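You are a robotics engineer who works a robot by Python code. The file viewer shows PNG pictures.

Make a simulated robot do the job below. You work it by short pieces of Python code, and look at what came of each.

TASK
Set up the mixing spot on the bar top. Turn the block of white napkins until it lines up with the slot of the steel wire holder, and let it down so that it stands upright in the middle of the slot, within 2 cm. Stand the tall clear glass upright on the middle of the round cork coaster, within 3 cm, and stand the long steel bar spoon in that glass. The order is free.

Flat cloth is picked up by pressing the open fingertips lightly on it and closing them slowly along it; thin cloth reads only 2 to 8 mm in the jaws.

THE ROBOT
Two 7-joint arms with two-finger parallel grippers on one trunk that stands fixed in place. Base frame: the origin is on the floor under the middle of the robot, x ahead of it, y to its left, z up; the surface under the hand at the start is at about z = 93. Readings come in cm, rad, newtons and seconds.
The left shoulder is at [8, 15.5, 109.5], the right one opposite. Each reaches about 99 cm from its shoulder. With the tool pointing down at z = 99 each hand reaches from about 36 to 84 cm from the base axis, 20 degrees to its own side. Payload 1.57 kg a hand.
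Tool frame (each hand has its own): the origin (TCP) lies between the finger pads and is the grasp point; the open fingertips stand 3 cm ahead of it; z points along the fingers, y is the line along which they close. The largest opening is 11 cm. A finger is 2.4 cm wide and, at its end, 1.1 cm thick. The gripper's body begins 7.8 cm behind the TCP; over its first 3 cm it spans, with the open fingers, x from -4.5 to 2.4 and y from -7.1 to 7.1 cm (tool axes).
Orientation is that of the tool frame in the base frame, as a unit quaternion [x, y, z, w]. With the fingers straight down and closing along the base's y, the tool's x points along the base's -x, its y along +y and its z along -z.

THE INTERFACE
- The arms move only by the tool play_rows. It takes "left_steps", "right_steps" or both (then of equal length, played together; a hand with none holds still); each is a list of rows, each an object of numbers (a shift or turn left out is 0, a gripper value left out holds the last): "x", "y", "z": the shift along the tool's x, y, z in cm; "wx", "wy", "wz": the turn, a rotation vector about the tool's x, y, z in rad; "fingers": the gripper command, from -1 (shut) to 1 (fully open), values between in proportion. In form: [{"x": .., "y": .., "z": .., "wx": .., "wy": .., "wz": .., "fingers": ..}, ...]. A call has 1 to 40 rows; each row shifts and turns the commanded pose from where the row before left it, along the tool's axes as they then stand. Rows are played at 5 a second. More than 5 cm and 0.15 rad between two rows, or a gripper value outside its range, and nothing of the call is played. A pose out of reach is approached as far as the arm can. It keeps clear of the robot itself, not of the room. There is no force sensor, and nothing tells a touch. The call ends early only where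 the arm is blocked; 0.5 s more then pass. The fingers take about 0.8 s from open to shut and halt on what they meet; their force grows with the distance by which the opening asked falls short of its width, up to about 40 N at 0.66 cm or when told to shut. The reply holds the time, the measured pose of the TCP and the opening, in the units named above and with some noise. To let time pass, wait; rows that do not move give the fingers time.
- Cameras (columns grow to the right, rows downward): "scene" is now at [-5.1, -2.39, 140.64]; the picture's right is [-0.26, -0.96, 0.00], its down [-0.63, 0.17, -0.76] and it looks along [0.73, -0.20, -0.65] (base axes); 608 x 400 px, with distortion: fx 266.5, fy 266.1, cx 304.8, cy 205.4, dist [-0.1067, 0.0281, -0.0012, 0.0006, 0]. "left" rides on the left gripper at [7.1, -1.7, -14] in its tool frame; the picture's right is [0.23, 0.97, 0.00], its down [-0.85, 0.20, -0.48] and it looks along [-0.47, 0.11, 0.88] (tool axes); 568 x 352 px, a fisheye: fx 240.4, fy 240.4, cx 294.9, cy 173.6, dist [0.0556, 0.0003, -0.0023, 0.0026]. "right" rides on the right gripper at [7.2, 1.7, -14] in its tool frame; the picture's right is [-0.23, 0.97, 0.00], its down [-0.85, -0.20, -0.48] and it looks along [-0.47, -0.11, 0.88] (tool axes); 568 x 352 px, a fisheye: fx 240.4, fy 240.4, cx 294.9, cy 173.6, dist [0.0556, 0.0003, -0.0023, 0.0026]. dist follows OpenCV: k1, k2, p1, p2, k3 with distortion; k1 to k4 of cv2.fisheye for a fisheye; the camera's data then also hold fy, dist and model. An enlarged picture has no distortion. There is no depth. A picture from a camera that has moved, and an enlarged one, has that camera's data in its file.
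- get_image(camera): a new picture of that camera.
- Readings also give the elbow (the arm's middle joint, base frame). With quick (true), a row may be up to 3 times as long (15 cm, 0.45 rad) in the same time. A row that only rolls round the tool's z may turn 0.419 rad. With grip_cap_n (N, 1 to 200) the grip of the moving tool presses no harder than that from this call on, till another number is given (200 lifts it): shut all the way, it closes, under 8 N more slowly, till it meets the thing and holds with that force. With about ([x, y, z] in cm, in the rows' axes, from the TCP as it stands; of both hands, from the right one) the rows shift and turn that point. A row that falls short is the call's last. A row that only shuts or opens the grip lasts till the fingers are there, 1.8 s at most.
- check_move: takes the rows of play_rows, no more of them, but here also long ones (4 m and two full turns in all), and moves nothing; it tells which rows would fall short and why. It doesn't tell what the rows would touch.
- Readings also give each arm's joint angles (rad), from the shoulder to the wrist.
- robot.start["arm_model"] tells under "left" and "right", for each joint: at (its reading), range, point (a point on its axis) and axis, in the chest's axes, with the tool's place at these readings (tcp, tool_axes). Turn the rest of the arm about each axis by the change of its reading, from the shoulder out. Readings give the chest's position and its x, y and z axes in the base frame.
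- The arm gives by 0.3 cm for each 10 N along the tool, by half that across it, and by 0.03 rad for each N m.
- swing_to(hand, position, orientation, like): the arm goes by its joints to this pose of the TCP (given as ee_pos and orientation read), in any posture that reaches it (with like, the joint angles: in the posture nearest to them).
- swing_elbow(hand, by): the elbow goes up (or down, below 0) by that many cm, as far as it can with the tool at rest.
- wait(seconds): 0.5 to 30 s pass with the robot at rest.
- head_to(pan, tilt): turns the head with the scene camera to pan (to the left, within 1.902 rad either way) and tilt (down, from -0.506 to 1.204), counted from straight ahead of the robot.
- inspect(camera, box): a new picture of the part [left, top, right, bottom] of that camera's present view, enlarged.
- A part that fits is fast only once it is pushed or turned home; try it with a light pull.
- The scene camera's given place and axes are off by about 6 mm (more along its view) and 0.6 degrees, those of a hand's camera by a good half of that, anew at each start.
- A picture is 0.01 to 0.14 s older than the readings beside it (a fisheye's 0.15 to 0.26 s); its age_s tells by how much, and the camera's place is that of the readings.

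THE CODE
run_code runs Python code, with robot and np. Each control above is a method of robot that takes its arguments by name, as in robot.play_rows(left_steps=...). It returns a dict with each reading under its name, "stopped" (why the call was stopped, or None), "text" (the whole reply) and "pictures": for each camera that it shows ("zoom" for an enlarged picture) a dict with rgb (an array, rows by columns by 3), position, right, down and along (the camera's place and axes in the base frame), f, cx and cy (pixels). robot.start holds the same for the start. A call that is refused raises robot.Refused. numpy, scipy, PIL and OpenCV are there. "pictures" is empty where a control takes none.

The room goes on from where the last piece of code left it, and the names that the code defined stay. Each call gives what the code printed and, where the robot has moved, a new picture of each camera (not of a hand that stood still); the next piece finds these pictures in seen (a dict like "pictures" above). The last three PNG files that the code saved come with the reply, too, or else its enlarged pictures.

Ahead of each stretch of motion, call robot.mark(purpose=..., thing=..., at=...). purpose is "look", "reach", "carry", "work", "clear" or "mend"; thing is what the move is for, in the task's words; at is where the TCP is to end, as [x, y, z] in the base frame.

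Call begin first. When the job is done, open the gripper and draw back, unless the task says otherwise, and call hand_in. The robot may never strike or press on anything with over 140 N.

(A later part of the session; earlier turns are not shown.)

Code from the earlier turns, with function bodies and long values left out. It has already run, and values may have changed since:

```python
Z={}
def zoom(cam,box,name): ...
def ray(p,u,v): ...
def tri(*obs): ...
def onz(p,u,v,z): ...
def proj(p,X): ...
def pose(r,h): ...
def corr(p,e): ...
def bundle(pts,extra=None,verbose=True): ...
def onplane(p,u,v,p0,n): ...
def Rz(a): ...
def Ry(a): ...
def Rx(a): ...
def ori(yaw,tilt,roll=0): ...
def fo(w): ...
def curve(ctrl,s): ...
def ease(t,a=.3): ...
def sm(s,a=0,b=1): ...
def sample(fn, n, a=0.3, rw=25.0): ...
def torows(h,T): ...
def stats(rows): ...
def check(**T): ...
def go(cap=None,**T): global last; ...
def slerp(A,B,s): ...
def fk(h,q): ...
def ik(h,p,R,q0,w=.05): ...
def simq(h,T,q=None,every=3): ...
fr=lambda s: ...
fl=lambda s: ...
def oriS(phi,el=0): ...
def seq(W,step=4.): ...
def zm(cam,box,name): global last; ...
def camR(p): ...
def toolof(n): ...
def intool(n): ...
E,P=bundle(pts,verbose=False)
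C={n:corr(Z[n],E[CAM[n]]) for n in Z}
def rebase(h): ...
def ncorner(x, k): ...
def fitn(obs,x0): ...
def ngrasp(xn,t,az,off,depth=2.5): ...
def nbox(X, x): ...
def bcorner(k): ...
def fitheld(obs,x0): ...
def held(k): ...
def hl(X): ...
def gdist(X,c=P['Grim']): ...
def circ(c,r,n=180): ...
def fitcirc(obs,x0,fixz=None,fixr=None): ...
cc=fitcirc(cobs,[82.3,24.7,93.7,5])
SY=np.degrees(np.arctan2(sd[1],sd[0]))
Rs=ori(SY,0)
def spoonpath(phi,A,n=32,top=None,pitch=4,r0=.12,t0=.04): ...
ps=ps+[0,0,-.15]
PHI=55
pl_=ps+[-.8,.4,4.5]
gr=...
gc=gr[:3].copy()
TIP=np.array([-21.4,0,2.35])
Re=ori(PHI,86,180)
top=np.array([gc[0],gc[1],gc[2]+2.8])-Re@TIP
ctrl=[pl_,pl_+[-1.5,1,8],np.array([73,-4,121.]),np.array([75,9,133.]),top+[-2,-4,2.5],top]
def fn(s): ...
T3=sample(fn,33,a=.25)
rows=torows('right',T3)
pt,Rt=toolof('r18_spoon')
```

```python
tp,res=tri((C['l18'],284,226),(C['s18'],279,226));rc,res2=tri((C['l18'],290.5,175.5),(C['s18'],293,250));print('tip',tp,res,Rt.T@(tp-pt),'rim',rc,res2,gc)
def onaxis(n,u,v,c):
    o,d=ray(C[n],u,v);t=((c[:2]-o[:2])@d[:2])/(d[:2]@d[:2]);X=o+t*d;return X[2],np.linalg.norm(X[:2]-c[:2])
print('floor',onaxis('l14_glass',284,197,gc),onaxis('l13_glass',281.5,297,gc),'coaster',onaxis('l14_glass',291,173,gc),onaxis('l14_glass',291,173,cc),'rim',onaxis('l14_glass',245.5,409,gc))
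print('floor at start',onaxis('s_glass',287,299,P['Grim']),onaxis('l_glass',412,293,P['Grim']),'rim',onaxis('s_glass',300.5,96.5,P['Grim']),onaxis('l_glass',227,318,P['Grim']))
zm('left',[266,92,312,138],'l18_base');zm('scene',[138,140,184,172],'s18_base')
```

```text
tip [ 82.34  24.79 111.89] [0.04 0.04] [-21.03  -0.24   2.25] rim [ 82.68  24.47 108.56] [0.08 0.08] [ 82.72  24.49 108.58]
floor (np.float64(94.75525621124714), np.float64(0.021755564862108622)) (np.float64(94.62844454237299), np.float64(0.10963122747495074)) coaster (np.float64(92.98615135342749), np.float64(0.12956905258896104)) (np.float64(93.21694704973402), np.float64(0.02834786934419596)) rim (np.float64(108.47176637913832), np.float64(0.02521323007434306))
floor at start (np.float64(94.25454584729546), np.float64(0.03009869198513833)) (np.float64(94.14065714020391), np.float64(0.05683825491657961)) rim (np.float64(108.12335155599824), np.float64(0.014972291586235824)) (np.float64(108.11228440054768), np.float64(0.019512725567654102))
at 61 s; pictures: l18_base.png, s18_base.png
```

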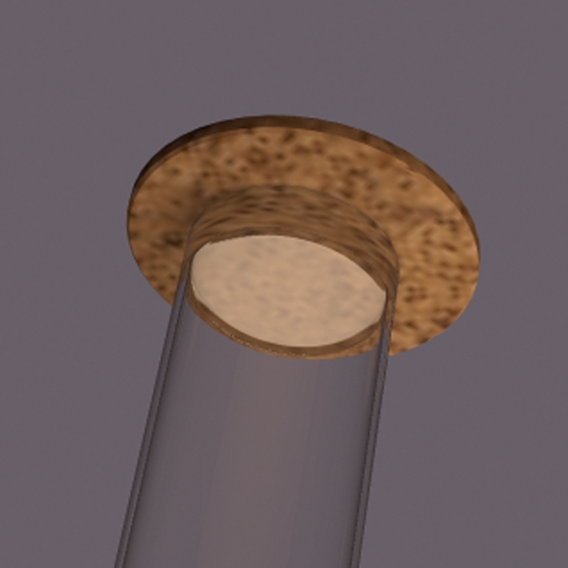

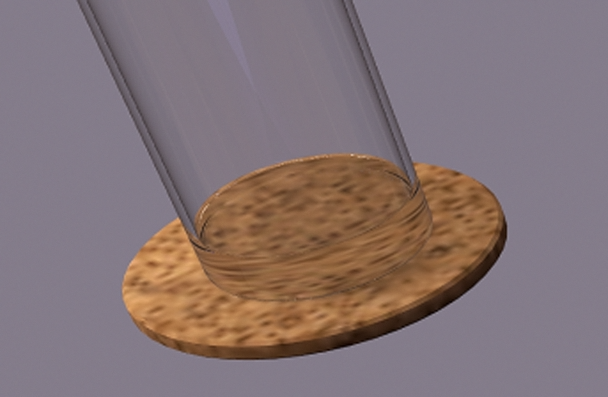

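```python
gc=(gc+rc)/2;u_=Rz(PHI)@[1,0,0]
TIPc=Re.T@(tp-top);STEMc=Re.T@(pt+Rt@[-7,-.1,2.57]-top);print(TIPc,STEMc)
tend=np.r_[gc[:2],94.88]-1.35*u_
def stem_at_rim(p,Q):
    a=p+Q@TIPc;b=p+Q@STEMc;X=a+(b-a)*(gc[2]-a[2])/(b[2]-a[2]);return (X-gc)@u_,(X-gc)@np.cross([0,0,1],u_)
for t in np.arange(86,70,-.25):
    Q=ori(PHI,t,180);p=tend-Q@TIPc
    if stem_at_rim(p,Q)[0]>2.35: break
TE=t;Rf=Q;pf=p;print(TE,pf,stem_at_rim(pf,Rf))
def fn(s):
    Q=ori(PHI,86+(TE-86)*sm(s,.15,1),180);tpos=curve([tp,np.r_[gc[:2],107],np.r_[gc[:2],101]-.6*u_,tend],s);return tpos-Q@TIPc,Q,-1
T4=sample(fn,17,a=.45)
for p,Q,f in T4[::2]: print(p,p+Q@TIPc,np.round(stem_at_rim(p,Q),2),round(min(gdist(p+Q@[x,y,z],gc) for x,z in [(-1.2,3),(-1.2,0),(-4.5,-7.8)] for y in (-1,0,1)),1))
ok=robot.check_move(right_steps=torows('right',T4))['text'];print(stats(torows('right',T4)),ok)
if 'every row' in ok:
    robot.mark(purpose='carry',thing='long steel bar spoon',at=[float(v) for v in pf])
    r=go(right=T4)
    zm('left',[235,85,345,205],'l19');zm('left',[266,92,312,138],'l19_base');zm('scene',[100,50,210,180],'s19')
```

```text
[-20.89  -0.48   2.35] [-6.86 -0.39  2.61]
75.75 [ 83.96  25.45 115.71] (np.float64(2.4031441801511506), np.float64(-0.09387114238959593))
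[ 82.24  23.78 132.8 ] [ 82.35  24.78 111.79] [-0.24  0.48] 21.1
[ 82.3   23.71 131.75] [ 82.41  24.71 110.75] [-0.16  0.38] 20.1
[ 82.41  23.62 129.49] [ 82.48  24.55 108.48] [-0.05  0.22] 18.0
[ 82.82  23.99 126.52] [ 82.47  24.33 105.5 ] [0.14 0.08] 15.3
[ 83.36  24.64 123.48] [ 82.38  24.08 102.48] [ 0.59 -0.01] 12.6
[ 83.8   25.23 120.45] [82.23 23.82 99.53] [ 1.29 -0.05] 10.0
[ 84.    25.5  117.81] [82.07 23.58 96.96] [ 1.97 -0.08] 7.4
[ 83.99  25.48 116.16] [81.96 23.42 95.33] [ 2.33 -0.09] 5.8
[ 83.96  25.45 115.71] [81.92 23.37 94.88] [ 2.4  -0.09] 5.3
(np.float64(1.5841026160906184), np.float64(0.02684567492237788)) every row is in reach
clock 64.5 stopped None
right [ 83.9   25.49 116.36] err [-0.06  0.04  0.65] [ 0.21 -0.29  0.44] w 0.28 q [-0.71  1.02 -0.74  1.12  2.02  0.86  1.33] elbow [35.99, 1.94, 130.64]
at 64 s; pictures: scene, right, l19.png, l19_base.png, s19.png
```

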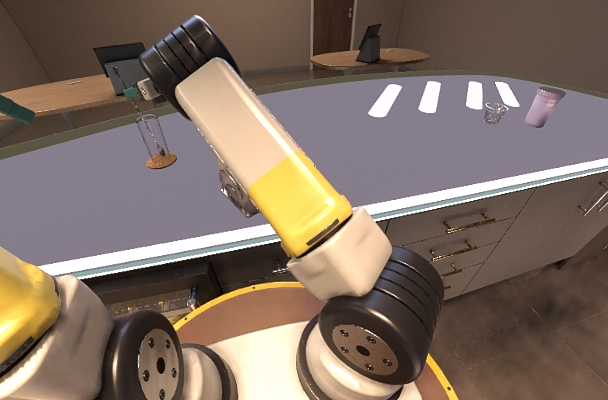

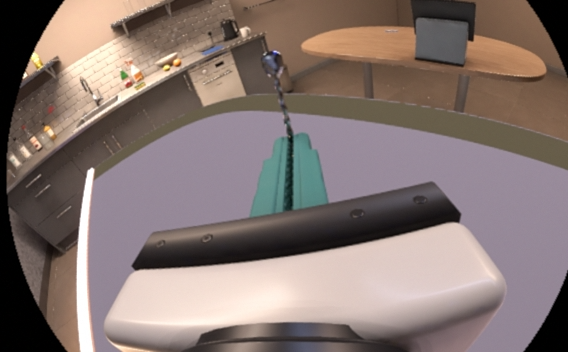

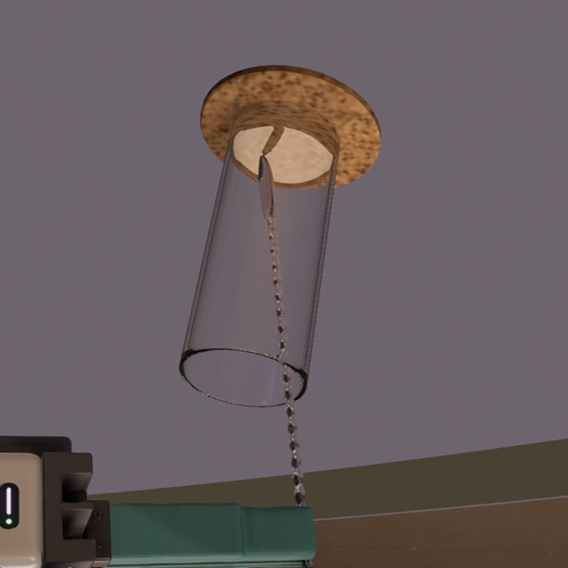

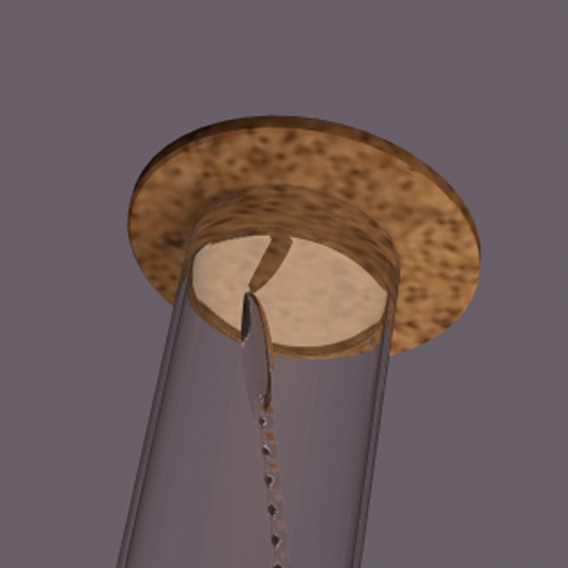

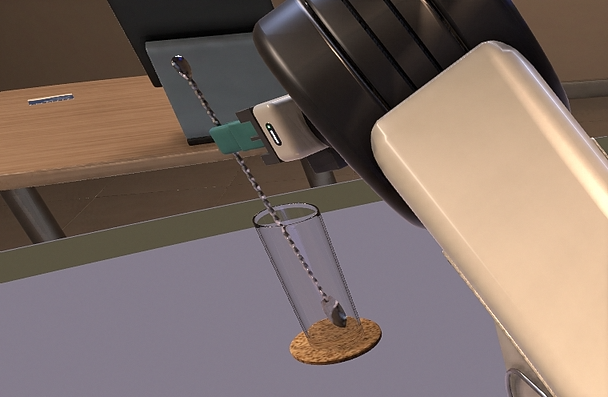

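```python
pb=pf-13*Rf[:,2]+[0,0,2.5]
T5=[(pf,Rf,fo(3))]+sample(lambda s:(curve([pf,pf-5*Rf[:,2],pb],s),Rf,fo(3)+(1-fo(3))*sm(s,0,.8)),9,a=.45)
ok=robot.check_move(right_steps=torows('right',T5))['text'];print(ok)
if 'every row' in ok:
    robot.mark(purpose='clear',thing='long steel bar spoon',at=[float(v) for v in pb])
    r=go(right=T5)
    zm('left',[235,85,345,225],'l20');zm('scene',[100,50,210,180],'s20');zm('left',[85,15,195,125],'l20_nap')
```

```text
every row is in reach
clock 67.2 stopped None
right [ 76.62  15.01 121.56] err [-0.12 -0.11  0.15] [ 0.13 -0.27 -0.1 ] w 11.0 q [-0.76  0.71 -0.8   1.53  1.94  0.99  1.18] elbow [29.99, -3.08, 140.02]
at 67 s; pictures: scene, right, l20.png, s20.png, l20_nap.png
```

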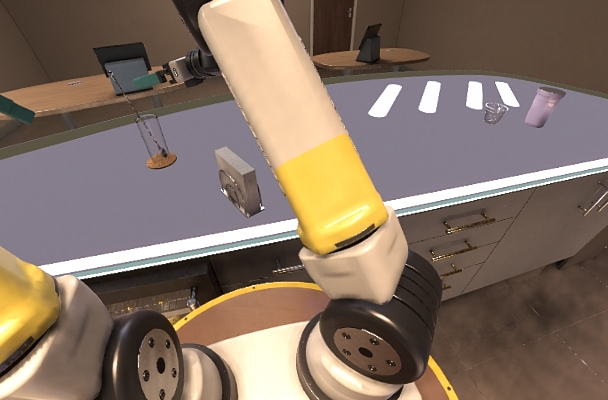

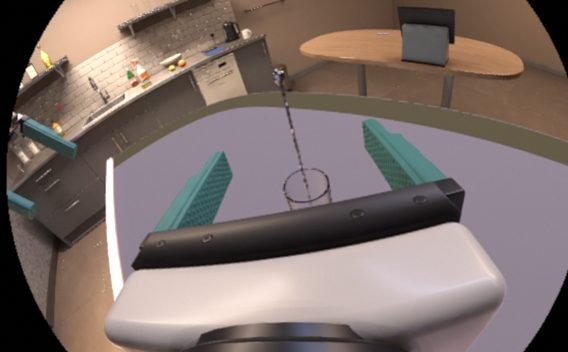

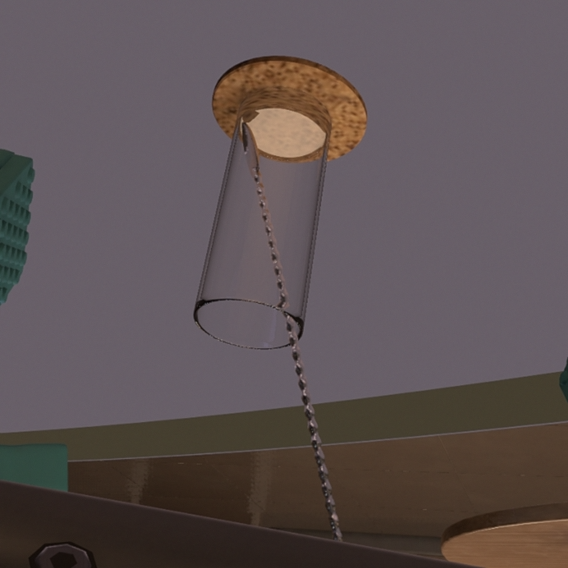

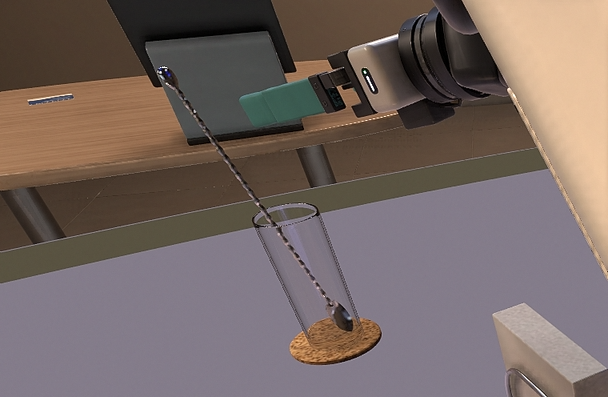

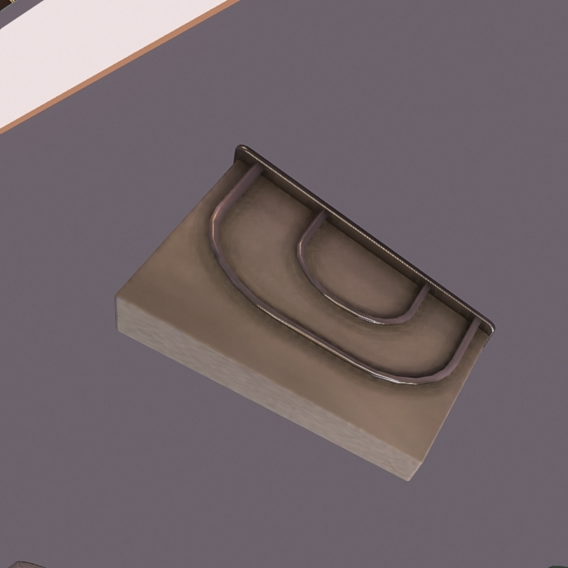

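```python
zm('scene',[195,130,295,225],'s21_nap');zm('scene',[100,50,210,180],'s21')
a=tri((C['s21_nap'],297,190),(C['l20_nap'],116,295))[0];b=tri((C['s21_nap'],226,72),(C['l20_nap'],408,481))[0]
print('napkin top corners (along, across, z)',hl(a),hl(b),'middle off',hl((a+b)/2)[:2])
g=tri((C['s21'],285.5,214.5),(C['l20'],249,323))[0];print('rim',g,'off coaster middle',np.linalg.norm(g[:2]-cc[:2]))
print('spoon still',np.abs(Z['s21']['rgb'].astype(int)-Z['s20']['rgb'])[50:340,150:370].mean())
```

```text
napkin top corners (along, across, z) [ -7.11   1.77 105.79] [  7.42  -1.53 105.83] middle off [0.16 0.12]
rim [ 82.62  24.51 108.56] off coaster middle 0.23105939003220016
spoon still 0.8772831765935214
at 67 s; pictures: s21_nap.png, s21.png
```

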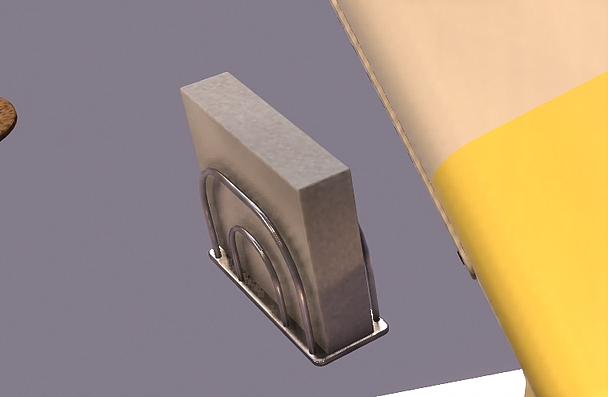

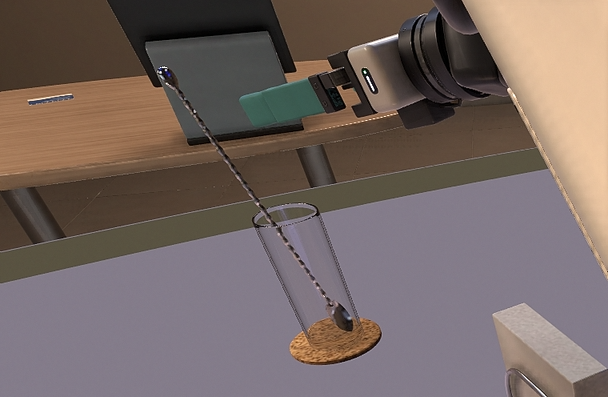

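Request:
hand_in()

```text
Handed in.
```

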